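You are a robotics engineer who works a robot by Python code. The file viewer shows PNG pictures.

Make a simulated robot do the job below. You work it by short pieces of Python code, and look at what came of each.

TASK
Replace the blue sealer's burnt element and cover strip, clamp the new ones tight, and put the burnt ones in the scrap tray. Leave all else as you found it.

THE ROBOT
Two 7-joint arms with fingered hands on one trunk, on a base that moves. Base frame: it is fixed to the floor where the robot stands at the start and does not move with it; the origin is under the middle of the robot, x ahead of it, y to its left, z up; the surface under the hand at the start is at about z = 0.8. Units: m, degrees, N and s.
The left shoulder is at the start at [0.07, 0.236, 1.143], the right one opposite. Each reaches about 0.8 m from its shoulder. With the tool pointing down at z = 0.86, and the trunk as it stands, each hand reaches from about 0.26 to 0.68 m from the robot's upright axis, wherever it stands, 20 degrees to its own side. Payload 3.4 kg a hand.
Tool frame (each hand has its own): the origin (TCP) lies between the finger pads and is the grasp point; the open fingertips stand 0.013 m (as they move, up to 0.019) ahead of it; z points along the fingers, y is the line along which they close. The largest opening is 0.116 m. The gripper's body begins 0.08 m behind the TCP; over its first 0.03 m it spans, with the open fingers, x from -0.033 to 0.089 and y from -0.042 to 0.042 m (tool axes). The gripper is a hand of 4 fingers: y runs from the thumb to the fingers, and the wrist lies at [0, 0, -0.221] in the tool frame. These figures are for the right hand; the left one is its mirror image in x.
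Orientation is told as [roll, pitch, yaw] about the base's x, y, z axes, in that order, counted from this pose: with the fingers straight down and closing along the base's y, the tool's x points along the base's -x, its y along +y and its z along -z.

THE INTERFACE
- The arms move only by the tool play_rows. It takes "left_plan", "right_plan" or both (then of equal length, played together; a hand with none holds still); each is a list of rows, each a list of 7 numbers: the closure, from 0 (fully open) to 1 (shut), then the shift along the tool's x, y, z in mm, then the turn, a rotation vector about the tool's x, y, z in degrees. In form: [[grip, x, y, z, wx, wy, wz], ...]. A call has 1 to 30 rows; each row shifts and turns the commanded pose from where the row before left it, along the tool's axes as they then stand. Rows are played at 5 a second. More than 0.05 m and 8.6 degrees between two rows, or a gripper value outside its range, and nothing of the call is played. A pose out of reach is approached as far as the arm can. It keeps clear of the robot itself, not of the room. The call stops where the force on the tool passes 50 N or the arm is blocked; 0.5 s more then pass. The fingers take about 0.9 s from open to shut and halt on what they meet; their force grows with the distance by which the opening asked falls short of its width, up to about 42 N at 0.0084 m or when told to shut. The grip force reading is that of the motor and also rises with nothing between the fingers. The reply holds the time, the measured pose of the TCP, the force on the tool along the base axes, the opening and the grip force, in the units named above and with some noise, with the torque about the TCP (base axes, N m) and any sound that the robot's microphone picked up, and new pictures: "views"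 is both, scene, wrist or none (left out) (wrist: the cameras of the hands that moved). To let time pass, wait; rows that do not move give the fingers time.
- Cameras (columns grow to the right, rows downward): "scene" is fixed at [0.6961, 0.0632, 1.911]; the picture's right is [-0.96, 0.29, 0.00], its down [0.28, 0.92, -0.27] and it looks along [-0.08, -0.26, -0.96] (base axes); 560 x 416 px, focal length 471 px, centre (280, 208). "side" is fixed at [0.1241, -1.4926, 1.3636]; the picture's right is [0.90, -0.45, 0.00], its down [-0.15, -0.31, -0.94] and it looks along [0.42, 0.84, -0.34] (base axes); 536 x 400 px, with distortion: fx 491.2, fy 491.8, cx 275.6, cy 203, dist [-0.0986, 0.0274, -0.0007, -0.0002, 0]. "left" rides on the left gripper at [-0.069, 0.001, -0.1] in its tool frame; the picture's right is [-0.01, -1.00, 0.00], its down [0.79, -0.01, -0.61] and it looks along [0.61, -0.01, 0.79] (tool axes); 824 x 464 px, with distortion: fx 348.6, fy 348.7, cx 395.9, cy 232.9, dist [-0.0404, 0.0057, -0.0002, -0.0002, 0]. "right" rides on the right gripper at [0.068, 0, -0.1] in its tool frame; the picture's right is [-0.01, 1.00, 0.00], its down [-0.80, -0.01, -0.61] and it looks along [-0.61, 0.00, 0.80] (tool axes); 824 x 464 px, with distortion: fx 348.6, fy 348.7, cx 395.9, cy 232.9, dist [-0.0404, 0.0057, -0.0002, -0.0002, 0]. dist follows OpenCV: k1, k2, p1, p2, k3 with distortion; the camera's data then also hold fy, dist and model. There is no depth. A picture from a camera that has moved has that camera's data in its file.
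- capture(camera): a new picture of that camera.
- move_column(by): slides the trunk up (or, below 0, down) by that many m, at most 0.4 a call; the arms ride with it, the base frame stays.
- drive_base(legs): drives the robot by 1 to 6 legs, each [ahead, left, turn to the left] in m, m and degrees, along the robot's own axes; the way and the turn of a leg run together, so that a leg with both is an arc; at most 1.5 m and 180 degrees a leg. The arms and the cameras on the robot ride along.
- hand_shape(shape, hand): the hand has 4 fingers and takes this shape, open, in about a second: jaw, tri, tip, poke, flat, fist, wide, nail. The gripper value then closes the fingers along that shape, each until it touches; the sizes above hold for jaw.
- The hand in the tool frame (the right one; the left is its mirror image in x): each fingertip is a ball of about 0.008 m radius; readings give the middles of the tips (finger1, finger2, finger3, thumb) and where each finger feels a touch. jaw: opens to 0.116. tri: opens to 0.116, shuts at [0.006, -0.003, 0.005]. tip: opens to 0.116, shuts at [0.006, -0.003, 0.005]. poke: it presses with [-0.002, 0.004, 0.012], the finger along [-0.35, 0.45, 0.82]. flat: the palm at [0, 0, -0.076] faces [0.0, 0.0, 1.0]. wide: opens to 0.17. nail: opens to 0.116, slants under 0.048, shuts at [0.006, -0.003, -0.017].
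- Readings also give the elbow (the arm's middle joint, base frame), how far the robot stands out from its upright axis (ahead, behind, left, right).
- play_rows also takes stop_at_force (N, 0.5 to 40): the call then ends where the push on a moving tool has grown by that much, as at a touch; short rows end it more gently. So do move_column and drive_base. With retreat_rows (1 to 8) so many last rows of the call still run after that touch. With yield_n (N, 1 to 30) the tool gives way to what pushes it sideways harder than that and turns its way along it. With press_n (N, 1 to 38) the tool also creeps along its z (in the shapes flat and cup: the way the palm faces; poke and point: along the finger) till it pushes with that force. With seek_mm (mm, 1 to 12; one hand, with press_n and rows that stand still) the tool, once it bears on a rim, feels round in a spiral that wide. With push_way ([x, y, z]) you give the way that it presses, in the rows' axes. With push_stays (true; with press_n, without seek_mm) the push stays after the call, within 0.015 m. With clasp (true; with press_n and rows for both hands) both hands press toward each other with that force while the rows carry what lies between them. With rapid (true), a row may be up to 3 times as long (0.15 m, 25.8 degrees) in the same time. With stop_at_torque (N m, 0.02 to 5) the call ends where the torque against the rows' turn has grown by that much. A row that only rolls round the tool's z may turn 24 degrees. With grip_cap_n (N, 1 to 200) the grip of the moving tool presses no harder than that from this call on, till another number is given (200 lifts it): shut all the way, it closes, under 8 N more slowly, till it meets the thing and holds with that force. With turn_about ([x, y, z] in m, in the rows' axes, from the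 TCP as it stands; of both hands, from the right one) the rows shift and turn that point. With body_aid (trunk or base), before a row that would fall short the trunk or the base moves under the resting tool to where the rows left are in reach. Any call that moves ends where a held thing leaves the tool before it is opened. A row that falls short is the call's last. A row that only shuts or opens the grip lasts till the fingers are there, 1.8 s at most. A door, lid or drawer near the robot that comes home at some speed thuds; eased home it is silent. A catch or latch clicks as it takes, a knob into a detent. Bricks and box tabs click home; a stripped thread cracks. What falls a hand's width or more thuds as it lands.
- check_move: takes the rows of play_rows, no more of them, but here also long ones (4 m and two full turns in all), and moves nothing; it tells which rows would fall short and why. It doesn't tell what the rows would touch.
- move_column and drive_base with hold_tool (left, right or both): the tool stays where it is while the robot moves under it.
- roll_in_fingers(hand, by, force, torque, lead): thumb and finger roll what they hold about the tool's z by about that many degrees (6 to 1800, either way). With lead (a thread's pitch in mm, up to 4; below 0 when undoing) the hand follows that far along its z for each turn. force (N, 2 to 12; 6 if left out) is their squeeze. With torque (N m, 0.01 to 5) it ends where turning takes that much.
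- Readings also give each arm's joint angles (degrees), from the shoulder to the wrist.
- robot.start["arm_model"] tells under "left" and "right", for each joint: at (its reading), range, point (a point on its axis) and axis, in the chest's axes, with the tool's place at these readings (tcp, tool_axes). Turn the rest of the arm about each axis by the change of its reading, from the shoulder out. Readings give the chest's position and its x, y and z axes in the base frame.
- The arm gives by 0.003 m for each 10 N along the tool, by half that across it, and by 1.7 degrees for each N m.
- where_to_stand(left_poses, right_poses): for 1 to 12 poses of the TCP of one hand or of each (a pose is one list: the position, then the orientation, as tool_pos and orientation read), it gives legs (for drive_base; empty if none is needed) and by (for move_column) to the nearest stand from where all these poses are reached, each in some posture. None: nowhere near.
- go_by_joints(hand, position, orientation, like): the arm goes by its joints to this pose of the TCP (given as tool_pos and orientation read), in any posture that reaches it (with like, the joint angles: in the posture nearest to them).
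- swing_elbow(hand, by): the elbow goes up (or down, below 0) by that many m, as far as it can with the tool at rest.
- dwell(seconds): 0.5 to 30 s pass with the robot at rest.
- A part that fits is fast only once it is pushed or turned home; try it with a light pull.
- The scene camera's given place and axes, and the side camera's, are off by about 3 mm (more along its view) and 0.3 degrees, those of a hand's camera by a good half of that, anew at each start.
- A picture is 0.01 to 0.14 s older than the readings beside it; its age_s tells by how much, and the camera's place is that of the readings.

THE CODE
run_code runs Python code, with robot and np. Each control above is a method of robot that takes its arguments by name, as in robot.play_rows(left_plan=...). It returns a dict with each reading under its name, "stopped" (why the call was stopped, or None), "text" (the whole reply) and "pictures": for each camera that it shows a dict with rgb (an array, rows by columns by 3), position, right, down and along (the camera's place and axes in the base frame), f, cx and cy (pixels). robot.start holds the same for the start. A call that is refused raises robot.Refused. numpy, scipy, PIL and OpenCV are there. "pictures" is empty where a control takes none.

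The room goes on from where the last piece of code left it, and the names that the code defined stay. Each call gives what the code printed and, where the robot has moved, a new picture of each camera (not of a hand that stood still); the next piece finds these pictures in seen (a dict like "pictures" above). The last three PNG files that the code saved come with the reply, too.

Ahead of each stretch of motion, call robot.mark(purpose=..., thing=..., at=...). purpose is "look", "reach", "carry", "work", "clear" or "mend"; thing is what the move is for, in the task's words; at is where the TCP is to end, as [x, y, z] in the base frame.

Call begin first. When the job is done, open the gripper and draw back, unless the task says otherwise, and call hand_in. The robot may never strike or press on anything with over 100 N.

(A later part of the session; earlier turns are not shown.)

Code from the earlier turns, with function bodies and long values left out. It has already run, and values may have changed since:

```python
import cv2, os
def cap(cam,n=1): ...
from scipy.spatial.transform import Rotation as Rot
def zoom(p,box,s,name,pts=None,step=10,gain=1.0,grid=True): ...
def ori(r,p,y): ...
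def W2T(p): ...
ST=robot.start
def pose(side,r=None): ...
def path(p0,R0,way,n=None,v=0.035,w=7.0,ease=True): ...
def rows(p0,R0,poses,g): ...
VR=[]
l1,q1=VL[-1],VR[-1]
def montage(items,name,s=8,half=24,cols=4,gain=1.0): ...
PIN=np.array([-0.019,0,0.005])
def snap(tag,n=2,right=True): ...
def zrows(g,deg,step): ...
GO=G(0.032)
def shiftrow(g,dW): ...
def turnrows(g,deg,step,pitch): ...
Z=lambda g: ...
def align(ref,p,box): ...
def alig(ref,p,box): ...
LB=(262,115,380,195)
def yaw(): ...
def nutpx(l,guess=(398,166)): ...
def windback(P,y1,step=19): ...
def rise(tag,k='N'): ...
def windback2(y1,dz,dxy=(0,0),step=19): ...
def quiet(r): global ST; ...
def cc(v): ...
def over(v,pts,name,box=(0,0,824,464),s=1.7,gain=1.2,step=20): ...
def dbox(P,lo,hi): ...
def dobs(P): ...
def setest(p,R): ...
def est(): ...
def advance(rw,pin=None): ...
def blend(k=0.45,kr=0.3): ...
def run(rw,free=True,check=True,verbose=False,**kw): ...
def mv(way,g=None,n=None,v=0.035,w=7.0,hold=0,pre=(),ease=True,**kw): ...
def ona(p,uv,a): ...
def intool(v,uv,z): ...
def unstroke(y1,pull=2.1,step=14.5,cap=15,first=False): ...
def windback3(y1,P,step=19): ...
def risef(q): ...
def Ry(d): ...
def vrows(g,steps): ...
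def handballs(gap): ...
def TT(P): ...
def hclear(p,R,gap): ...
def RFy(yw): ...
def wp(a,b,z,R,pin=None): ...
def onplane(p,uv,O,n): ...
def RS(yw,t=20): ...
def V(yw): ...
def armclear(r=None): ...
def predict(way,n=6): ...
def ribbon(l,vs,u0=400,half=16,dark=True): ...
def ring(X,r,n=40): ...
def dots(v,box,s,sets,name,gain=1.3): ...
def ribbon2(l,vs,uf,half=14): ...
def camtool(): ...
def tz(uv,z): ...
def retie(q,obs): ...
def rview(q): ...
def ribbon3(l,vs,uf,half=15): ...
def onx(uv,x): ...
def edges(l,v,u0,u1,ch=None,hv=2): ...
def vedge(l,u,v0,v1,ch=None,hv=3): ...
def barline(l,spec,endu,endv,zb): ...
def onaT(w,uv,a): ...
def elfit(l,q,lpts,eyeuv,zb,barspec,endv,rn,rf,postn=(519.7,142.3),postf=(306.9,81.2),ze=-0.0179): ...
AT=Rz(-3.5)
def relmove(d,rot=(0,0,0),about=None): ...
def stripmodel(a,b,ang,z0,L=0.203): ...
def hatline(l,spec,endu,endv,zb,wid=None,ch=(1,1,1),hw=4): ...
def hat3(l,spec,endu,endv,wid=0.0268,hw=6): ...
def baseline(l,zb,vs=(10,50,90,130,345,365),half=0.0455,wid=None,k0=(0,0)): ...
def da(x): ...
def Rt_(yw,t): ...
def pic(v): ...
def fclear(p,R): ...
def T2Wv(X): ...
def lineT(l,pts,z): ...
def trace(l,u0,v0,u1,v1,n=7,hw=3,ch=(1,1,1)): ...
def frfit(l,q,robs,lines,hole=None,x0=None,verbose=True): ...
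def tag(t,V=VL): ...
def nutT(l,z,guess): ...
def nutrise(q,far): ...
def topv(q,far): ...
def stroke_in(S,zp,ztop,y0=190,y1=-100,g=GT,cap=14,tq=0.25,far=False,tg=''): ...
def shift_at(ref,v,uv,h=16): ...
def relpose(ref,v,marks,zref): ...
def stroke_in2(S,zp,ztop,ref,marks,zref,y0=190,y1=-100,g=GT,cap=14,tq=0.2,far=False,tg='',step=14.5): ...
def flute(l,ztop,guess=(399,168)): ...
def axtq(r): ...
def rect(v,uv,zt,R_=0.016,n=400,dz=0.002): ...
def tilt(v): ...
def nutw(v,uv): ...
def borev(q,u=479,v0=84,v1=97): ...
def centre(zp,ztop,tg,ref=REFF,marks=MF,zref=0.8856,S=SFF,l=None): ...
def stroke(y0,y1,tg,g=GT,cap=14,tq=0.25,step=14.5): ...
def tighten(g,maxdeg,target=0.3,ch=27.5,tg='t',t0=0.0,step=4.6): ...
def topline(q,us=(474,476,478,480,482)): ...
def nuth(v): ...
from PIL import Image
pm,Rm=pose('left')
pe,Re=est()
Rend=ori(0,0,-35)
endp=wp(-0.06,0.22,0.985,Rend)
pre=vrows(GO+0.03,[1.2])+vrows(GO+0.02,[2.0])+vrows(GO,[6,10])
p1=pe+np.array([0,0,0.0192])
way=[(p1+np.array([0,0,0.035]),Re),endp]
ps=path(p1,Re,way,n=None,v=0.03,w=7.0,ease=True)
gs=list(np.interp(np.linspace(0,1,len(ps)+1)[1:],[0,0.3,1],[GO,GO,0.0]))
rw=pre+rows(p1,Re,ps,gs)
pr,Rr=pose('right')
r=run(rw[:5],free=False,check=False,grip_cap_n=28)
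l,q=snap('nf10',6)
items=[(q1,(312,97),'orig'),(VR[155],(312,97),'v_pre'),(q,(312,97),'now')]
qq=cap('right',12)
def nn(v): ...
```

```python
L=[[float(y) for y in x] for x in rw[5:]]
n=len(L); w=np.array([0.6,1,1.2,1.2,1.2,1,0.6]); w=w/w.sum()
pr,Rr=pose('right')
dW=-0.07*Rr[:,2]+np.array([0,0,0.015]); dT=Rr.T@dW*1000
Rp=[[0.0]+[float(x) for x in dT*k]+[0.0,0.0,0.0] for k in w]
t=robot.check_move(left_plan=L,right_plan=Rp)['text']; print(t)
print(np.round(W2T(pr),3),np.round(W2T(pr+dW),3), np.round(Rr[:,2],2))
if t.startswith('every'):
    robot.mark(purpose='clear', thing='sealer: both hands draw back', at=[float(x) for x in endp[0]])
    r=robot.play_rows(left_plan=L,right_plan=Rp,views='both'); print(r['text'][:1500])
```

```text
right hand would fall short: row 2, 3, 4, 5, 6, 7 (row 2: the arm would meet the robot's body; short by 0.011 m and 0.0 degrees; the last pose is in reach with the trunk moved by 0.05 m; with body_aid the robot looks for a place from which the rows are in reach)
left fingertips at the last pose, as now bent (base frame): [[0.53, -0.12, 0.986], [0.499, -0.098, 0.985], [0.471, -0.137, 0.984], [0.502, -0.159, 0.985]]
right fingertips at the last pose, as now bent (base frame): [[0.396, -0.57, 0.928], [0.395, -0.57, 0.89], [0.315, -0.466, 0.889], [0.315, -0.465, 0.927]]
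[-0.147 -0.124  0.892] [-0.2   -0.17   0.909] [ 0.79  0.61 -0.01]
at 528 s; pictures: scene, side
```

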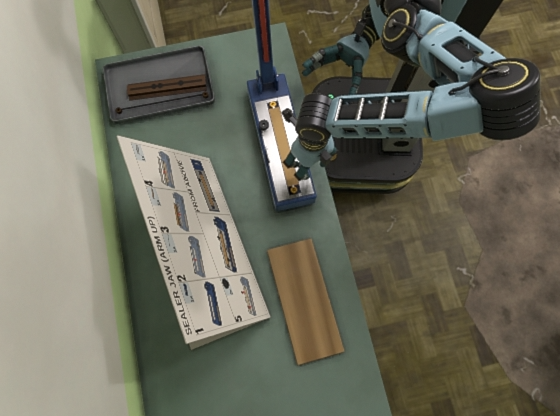

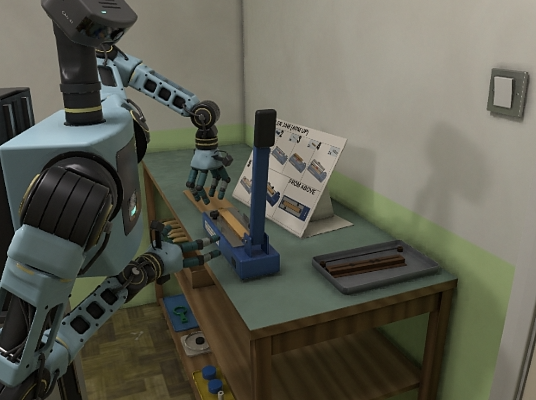

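```python
ok=None
for d,yw in [((-0.04,-0.07,0.0),0),((-0.03,-0.08,0.0),0),((-0.04,-0.06,-0.01),0),((-0.04,0.0,0.0),12),((-0.04,-0.03,0.0),15)]:
    dW=AT@np.array(d); 
    Rp=[]; Rc=Rr.copy()
    for k in w:
        rv=Rc.T@np.array([0,0,yw*k]); Rp.append([0.0]+[float(x) for x in Rc.T@dW*1000*k]+[float(x) for x in rv]); Rc=Rc@Rot.from_rotvec(np.radians(rv)).as_matrix()
    t=robot.check_move(left_plan=L,right_plan=Rp)['text']; print(d,yw,t[:200].replace('\n',' | '))
    print('   ',[np.round(W2T(pr+dW+Rc@np.array(tt)),3) for tt in ST['right_fingertips']])
    if t.startswith('every') and ok is None: ok=(d,yw,Rp)
print(ok and ok[:2])
```

```text
(-0.04, -0.07, 0.0) 0 right hand would fall short: row 2, 3, 4, 5, 6, 7 (row 2: the arm would meet the robot's body; short by 0.003 m and 0.0 degrees; the last pose is in reach with the trunk moved by 0.05 m; with body_aid
    [array([-0.14 , -0.24 ,  0.912]), array([-0.14 , -0.241,  0.874]), array([-0.227, -0.141,  0.873]), array([-0.226, -0.141,  0.911])]
(-0.03, -0.08, 0.0) 0 right hand would fall short: row 4, 5, 6, 7 (row 4: the arm would meet the robot's body; short by 0.007 m and 0.0 degrees; the last pose is in reach with the trunk moved by 0.05 m; with body_aid the r
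    [array([-0.13 , -0.25 ,  0.912]), array([-0.13 , -0.251,  0.874]), array([-0.217, -0.151,  0.873]), array([-0.216, -0.151,  0.911])]
(-0.04, -0.06, -0.01) 0 every row is in reach | left fingertips at the last pose, as now bent (base frame): [[0.53, -0.12, 0.986], [0.499, -0.098, 0.985], [0.471, -0.137, 0.984], [0.502, -0.159, 0.985]] | right fingertips at the
    [array([-0.14 , -0.23 ,  0.902]), array([-0.14 , -0.231,  0.864]), array([-0.227, -0.131,  0.863]), array([-0.226, -0.131,  0.901])]
(-0.04, 0.0, 0.0) 12 right hand would fall short: row 3, 4, 5, 6, 7 (row 3: the arm would meet the robot's body; short by 0.007 m and 2.0 degrees; the last pose is in reach with the trunk moved by 0.05 m; with body_aid th
    [array([-0.131, -0.159,  0.912]), array([-0.131, -0.161,  0.874]), array([-0.237, -0.081,  0.873]), array([-0.236, -0.08 ,  0.911])]
(-0.04, -0.03, 0.0) 15 every row is in reach | left fingertips at the last pose, as now bent (base frame): [[0.53, -0.12, 0.986], [0.499, -0.098, 0.985], [0.471, -0.137, 0.984], [0.502, -0.159, 0.985]] | right fingertips at the
    [array([-0.129, -0.186,  0.912]), array([-0.129, -0.188,  0.874]), array([-0.239, -0.113,  0.873]), array([-0.238, -0.112,  0.911])]
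((-0.04, -0.06, -0.01), 0)
at 528 s; pictures: scene, side
```

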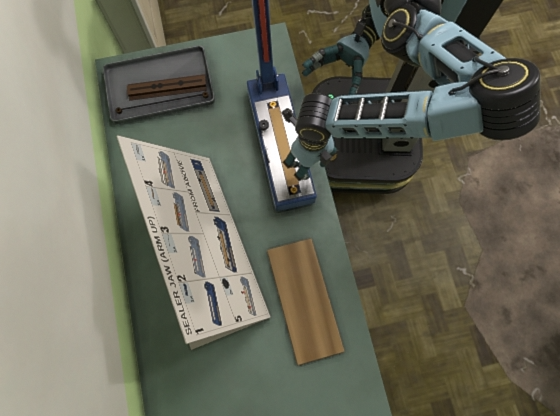

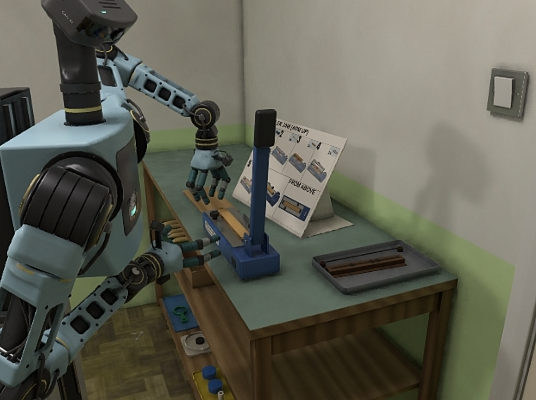

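```python
robot.mark(purpose='clear', thing='sealer: both hands draw back', at=[float(x) for x in endp[0]])
r=robot.play_rows(left_plan=L,right_plan=ok[2],views='both'); print(r['text'][:1600])
s=cap('scene',6); sd=cap('side',6); q=cap('right',6); l=cap('left',4)
zoom(s,(90,20,350,380),3,'a.png',grid=False)
zoom(sd,(170,90,470,330),4,'b.png',grid=False)
s0=robot.start['pictures']['scene']; zoom(s0,(90,20,350,380),3,'c.png',grid=False)
```

```text
clock: 530.4
left_tool_pos: [0.4996, -0.1281, 0.9916]
left_orientation: [0.1, -0.2, -35.7]
left_contact_force: [0.2, -0.3, -0.7]
left_ft_torque: [0.03, -0.03, 0.01]
left_finger_gap: 0.1153
left_grasp_force: 0.1
left_shape: tip
left_fingertips: [[-0.0183, 0.0661, 0.0047], [0.0186, 0.0656, 0.0048], [0.0186, -0.0654, 0.0043], [-0.0195, -0.0655, 0.0047]]
left_joint angles: [58.7, 141.5, -67.1, 118.6, -67.8, 80.3, -127.0]
left_elbow: [0.198, -0.1676, 1.2536]
right_tool_pos: [0.3629, -0.5363, 0.883]
right_orientation: [23.5, 89.0, -118.9]
right_contact_force: [0.7, -0.1, 0.6]
right_ft_torque: [-0.04, 0.0, 0.01]
right_finger_gap: 0.1157
right_grasp_force: 0.1
right_shape: jaw
right_fingertips: [[0.0189, 0.0661, 0.0051], [-0.0186, 0.0665, 0.0045], [-0.0189, -0.0659, 0.005], [0.019, -0.0656, 0.0055]]
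right_joint angles: [-49.2, 16.8, -50.2, 127.0, -70.5, 8.8, 132.2]
right_elbow: [-0.0579, -0.8413, 0.9498]
left joints allow a turn about the tool's z of: [50.0, -300.0]
right joints allow a turn about the tool's z of: [180.0, -100.0]
trunk travel left (down, up): [-0.645, 0.295]
robot x, y, heading: [0.1518, -0.5969, -18.7]
stands out: [0.275, 0.263, 0.637, 0.364]
chest position: [0.1501, -0.5973, 1.1383]
chest axes: [[0.9483, -0.3175, 0.0005], [0.3175, 0.9483, -0.0015], [0.0, 0.0016, 1.0]]
at 530 s; pictures: scene, right, left, side, a.png, b.png, c.png
```

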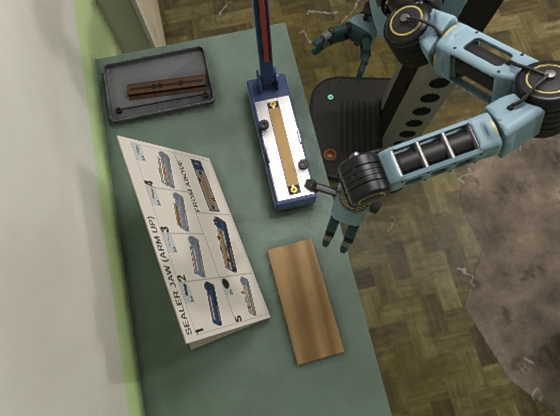

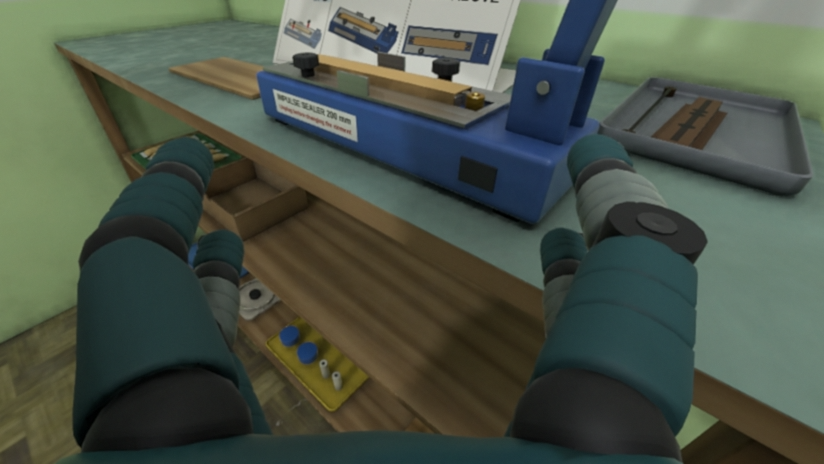

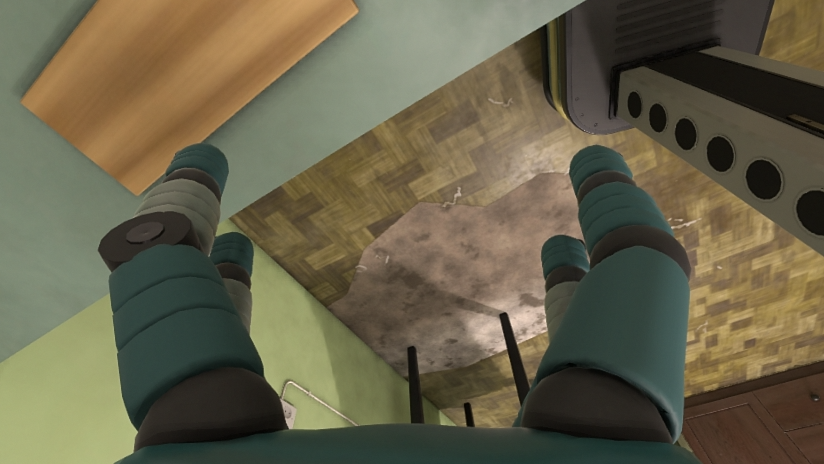

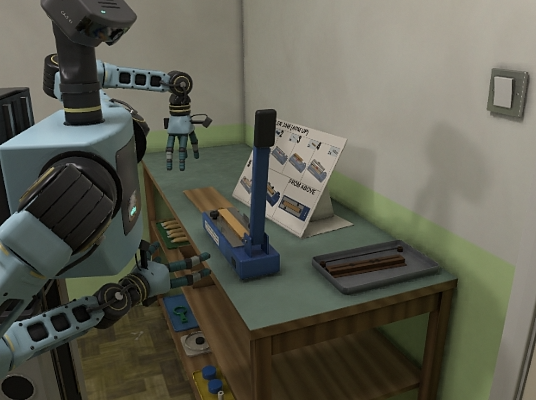

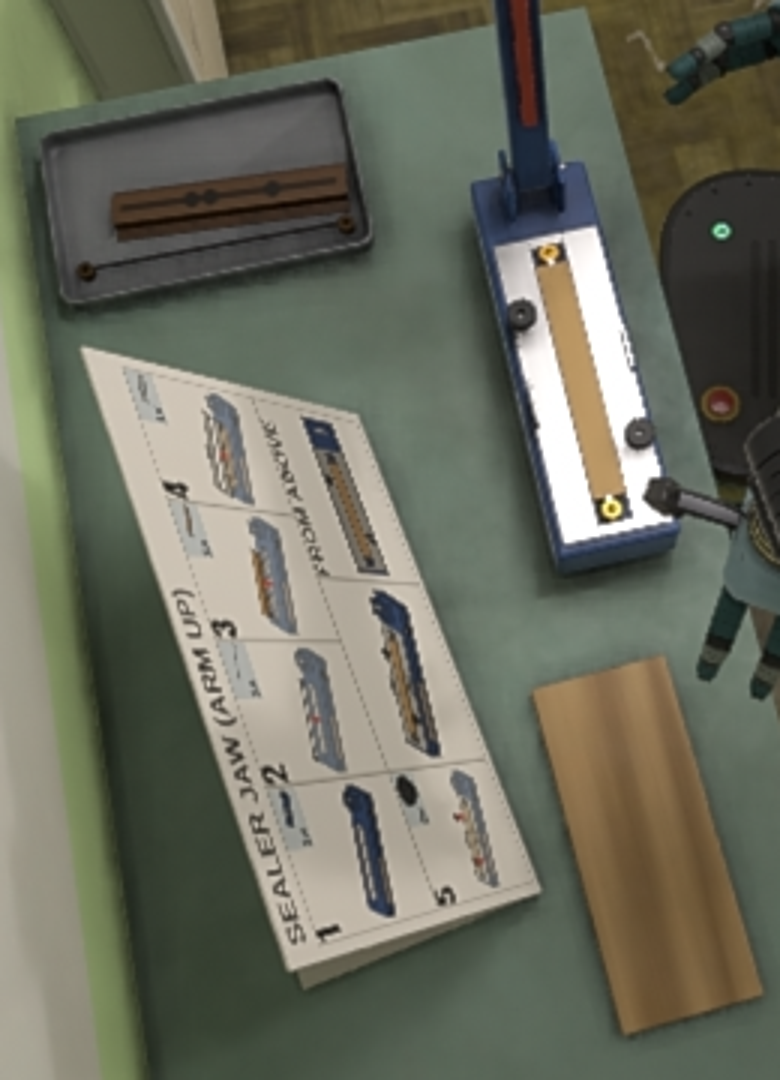

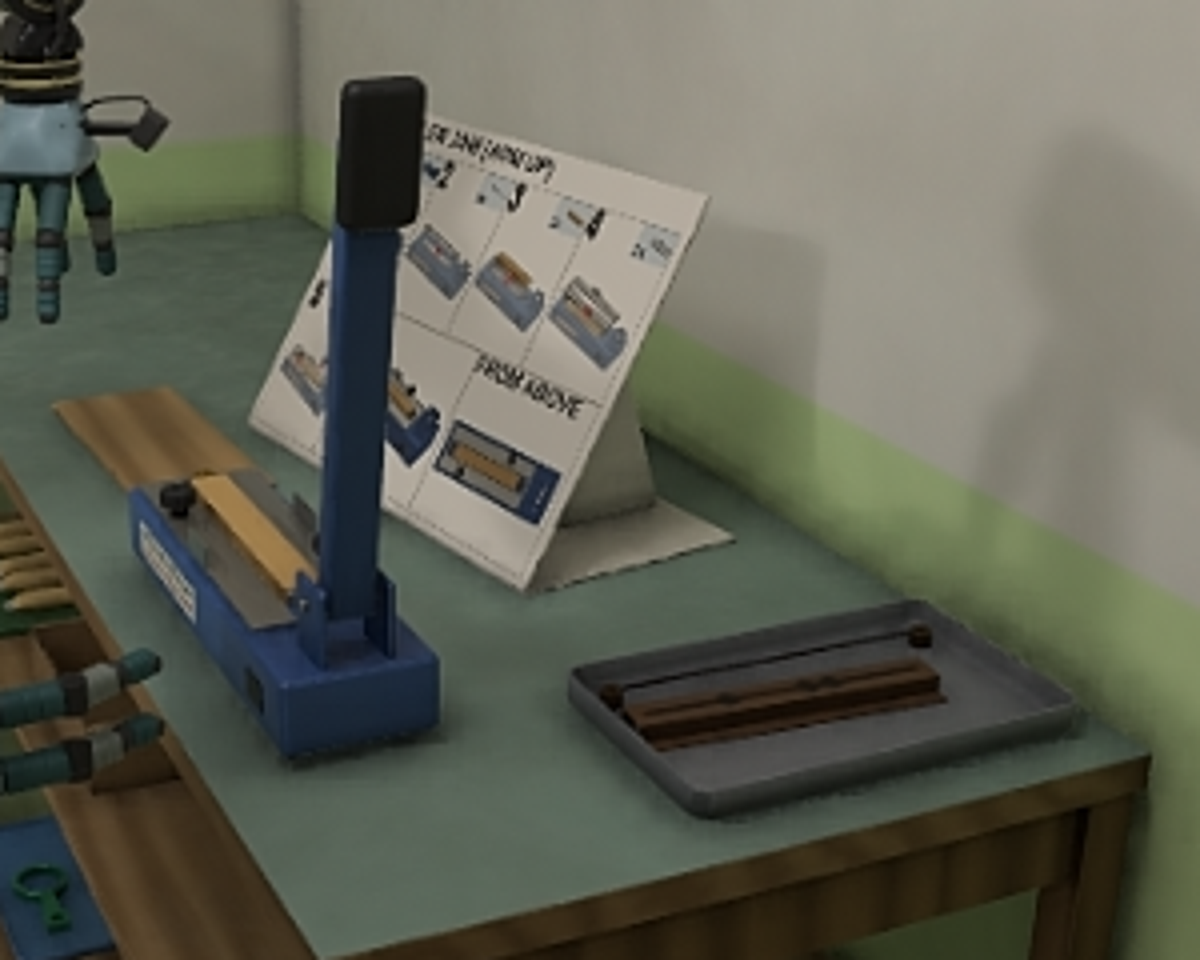

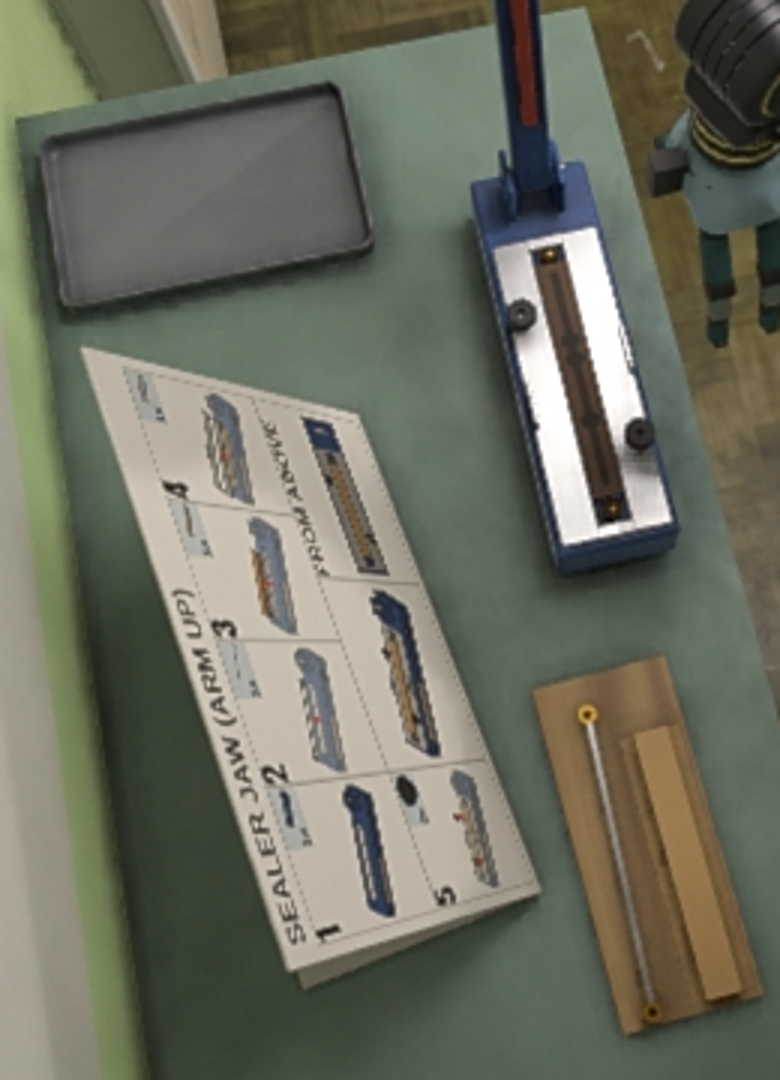

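Request:
hand_in()

```text
Handed in.
```

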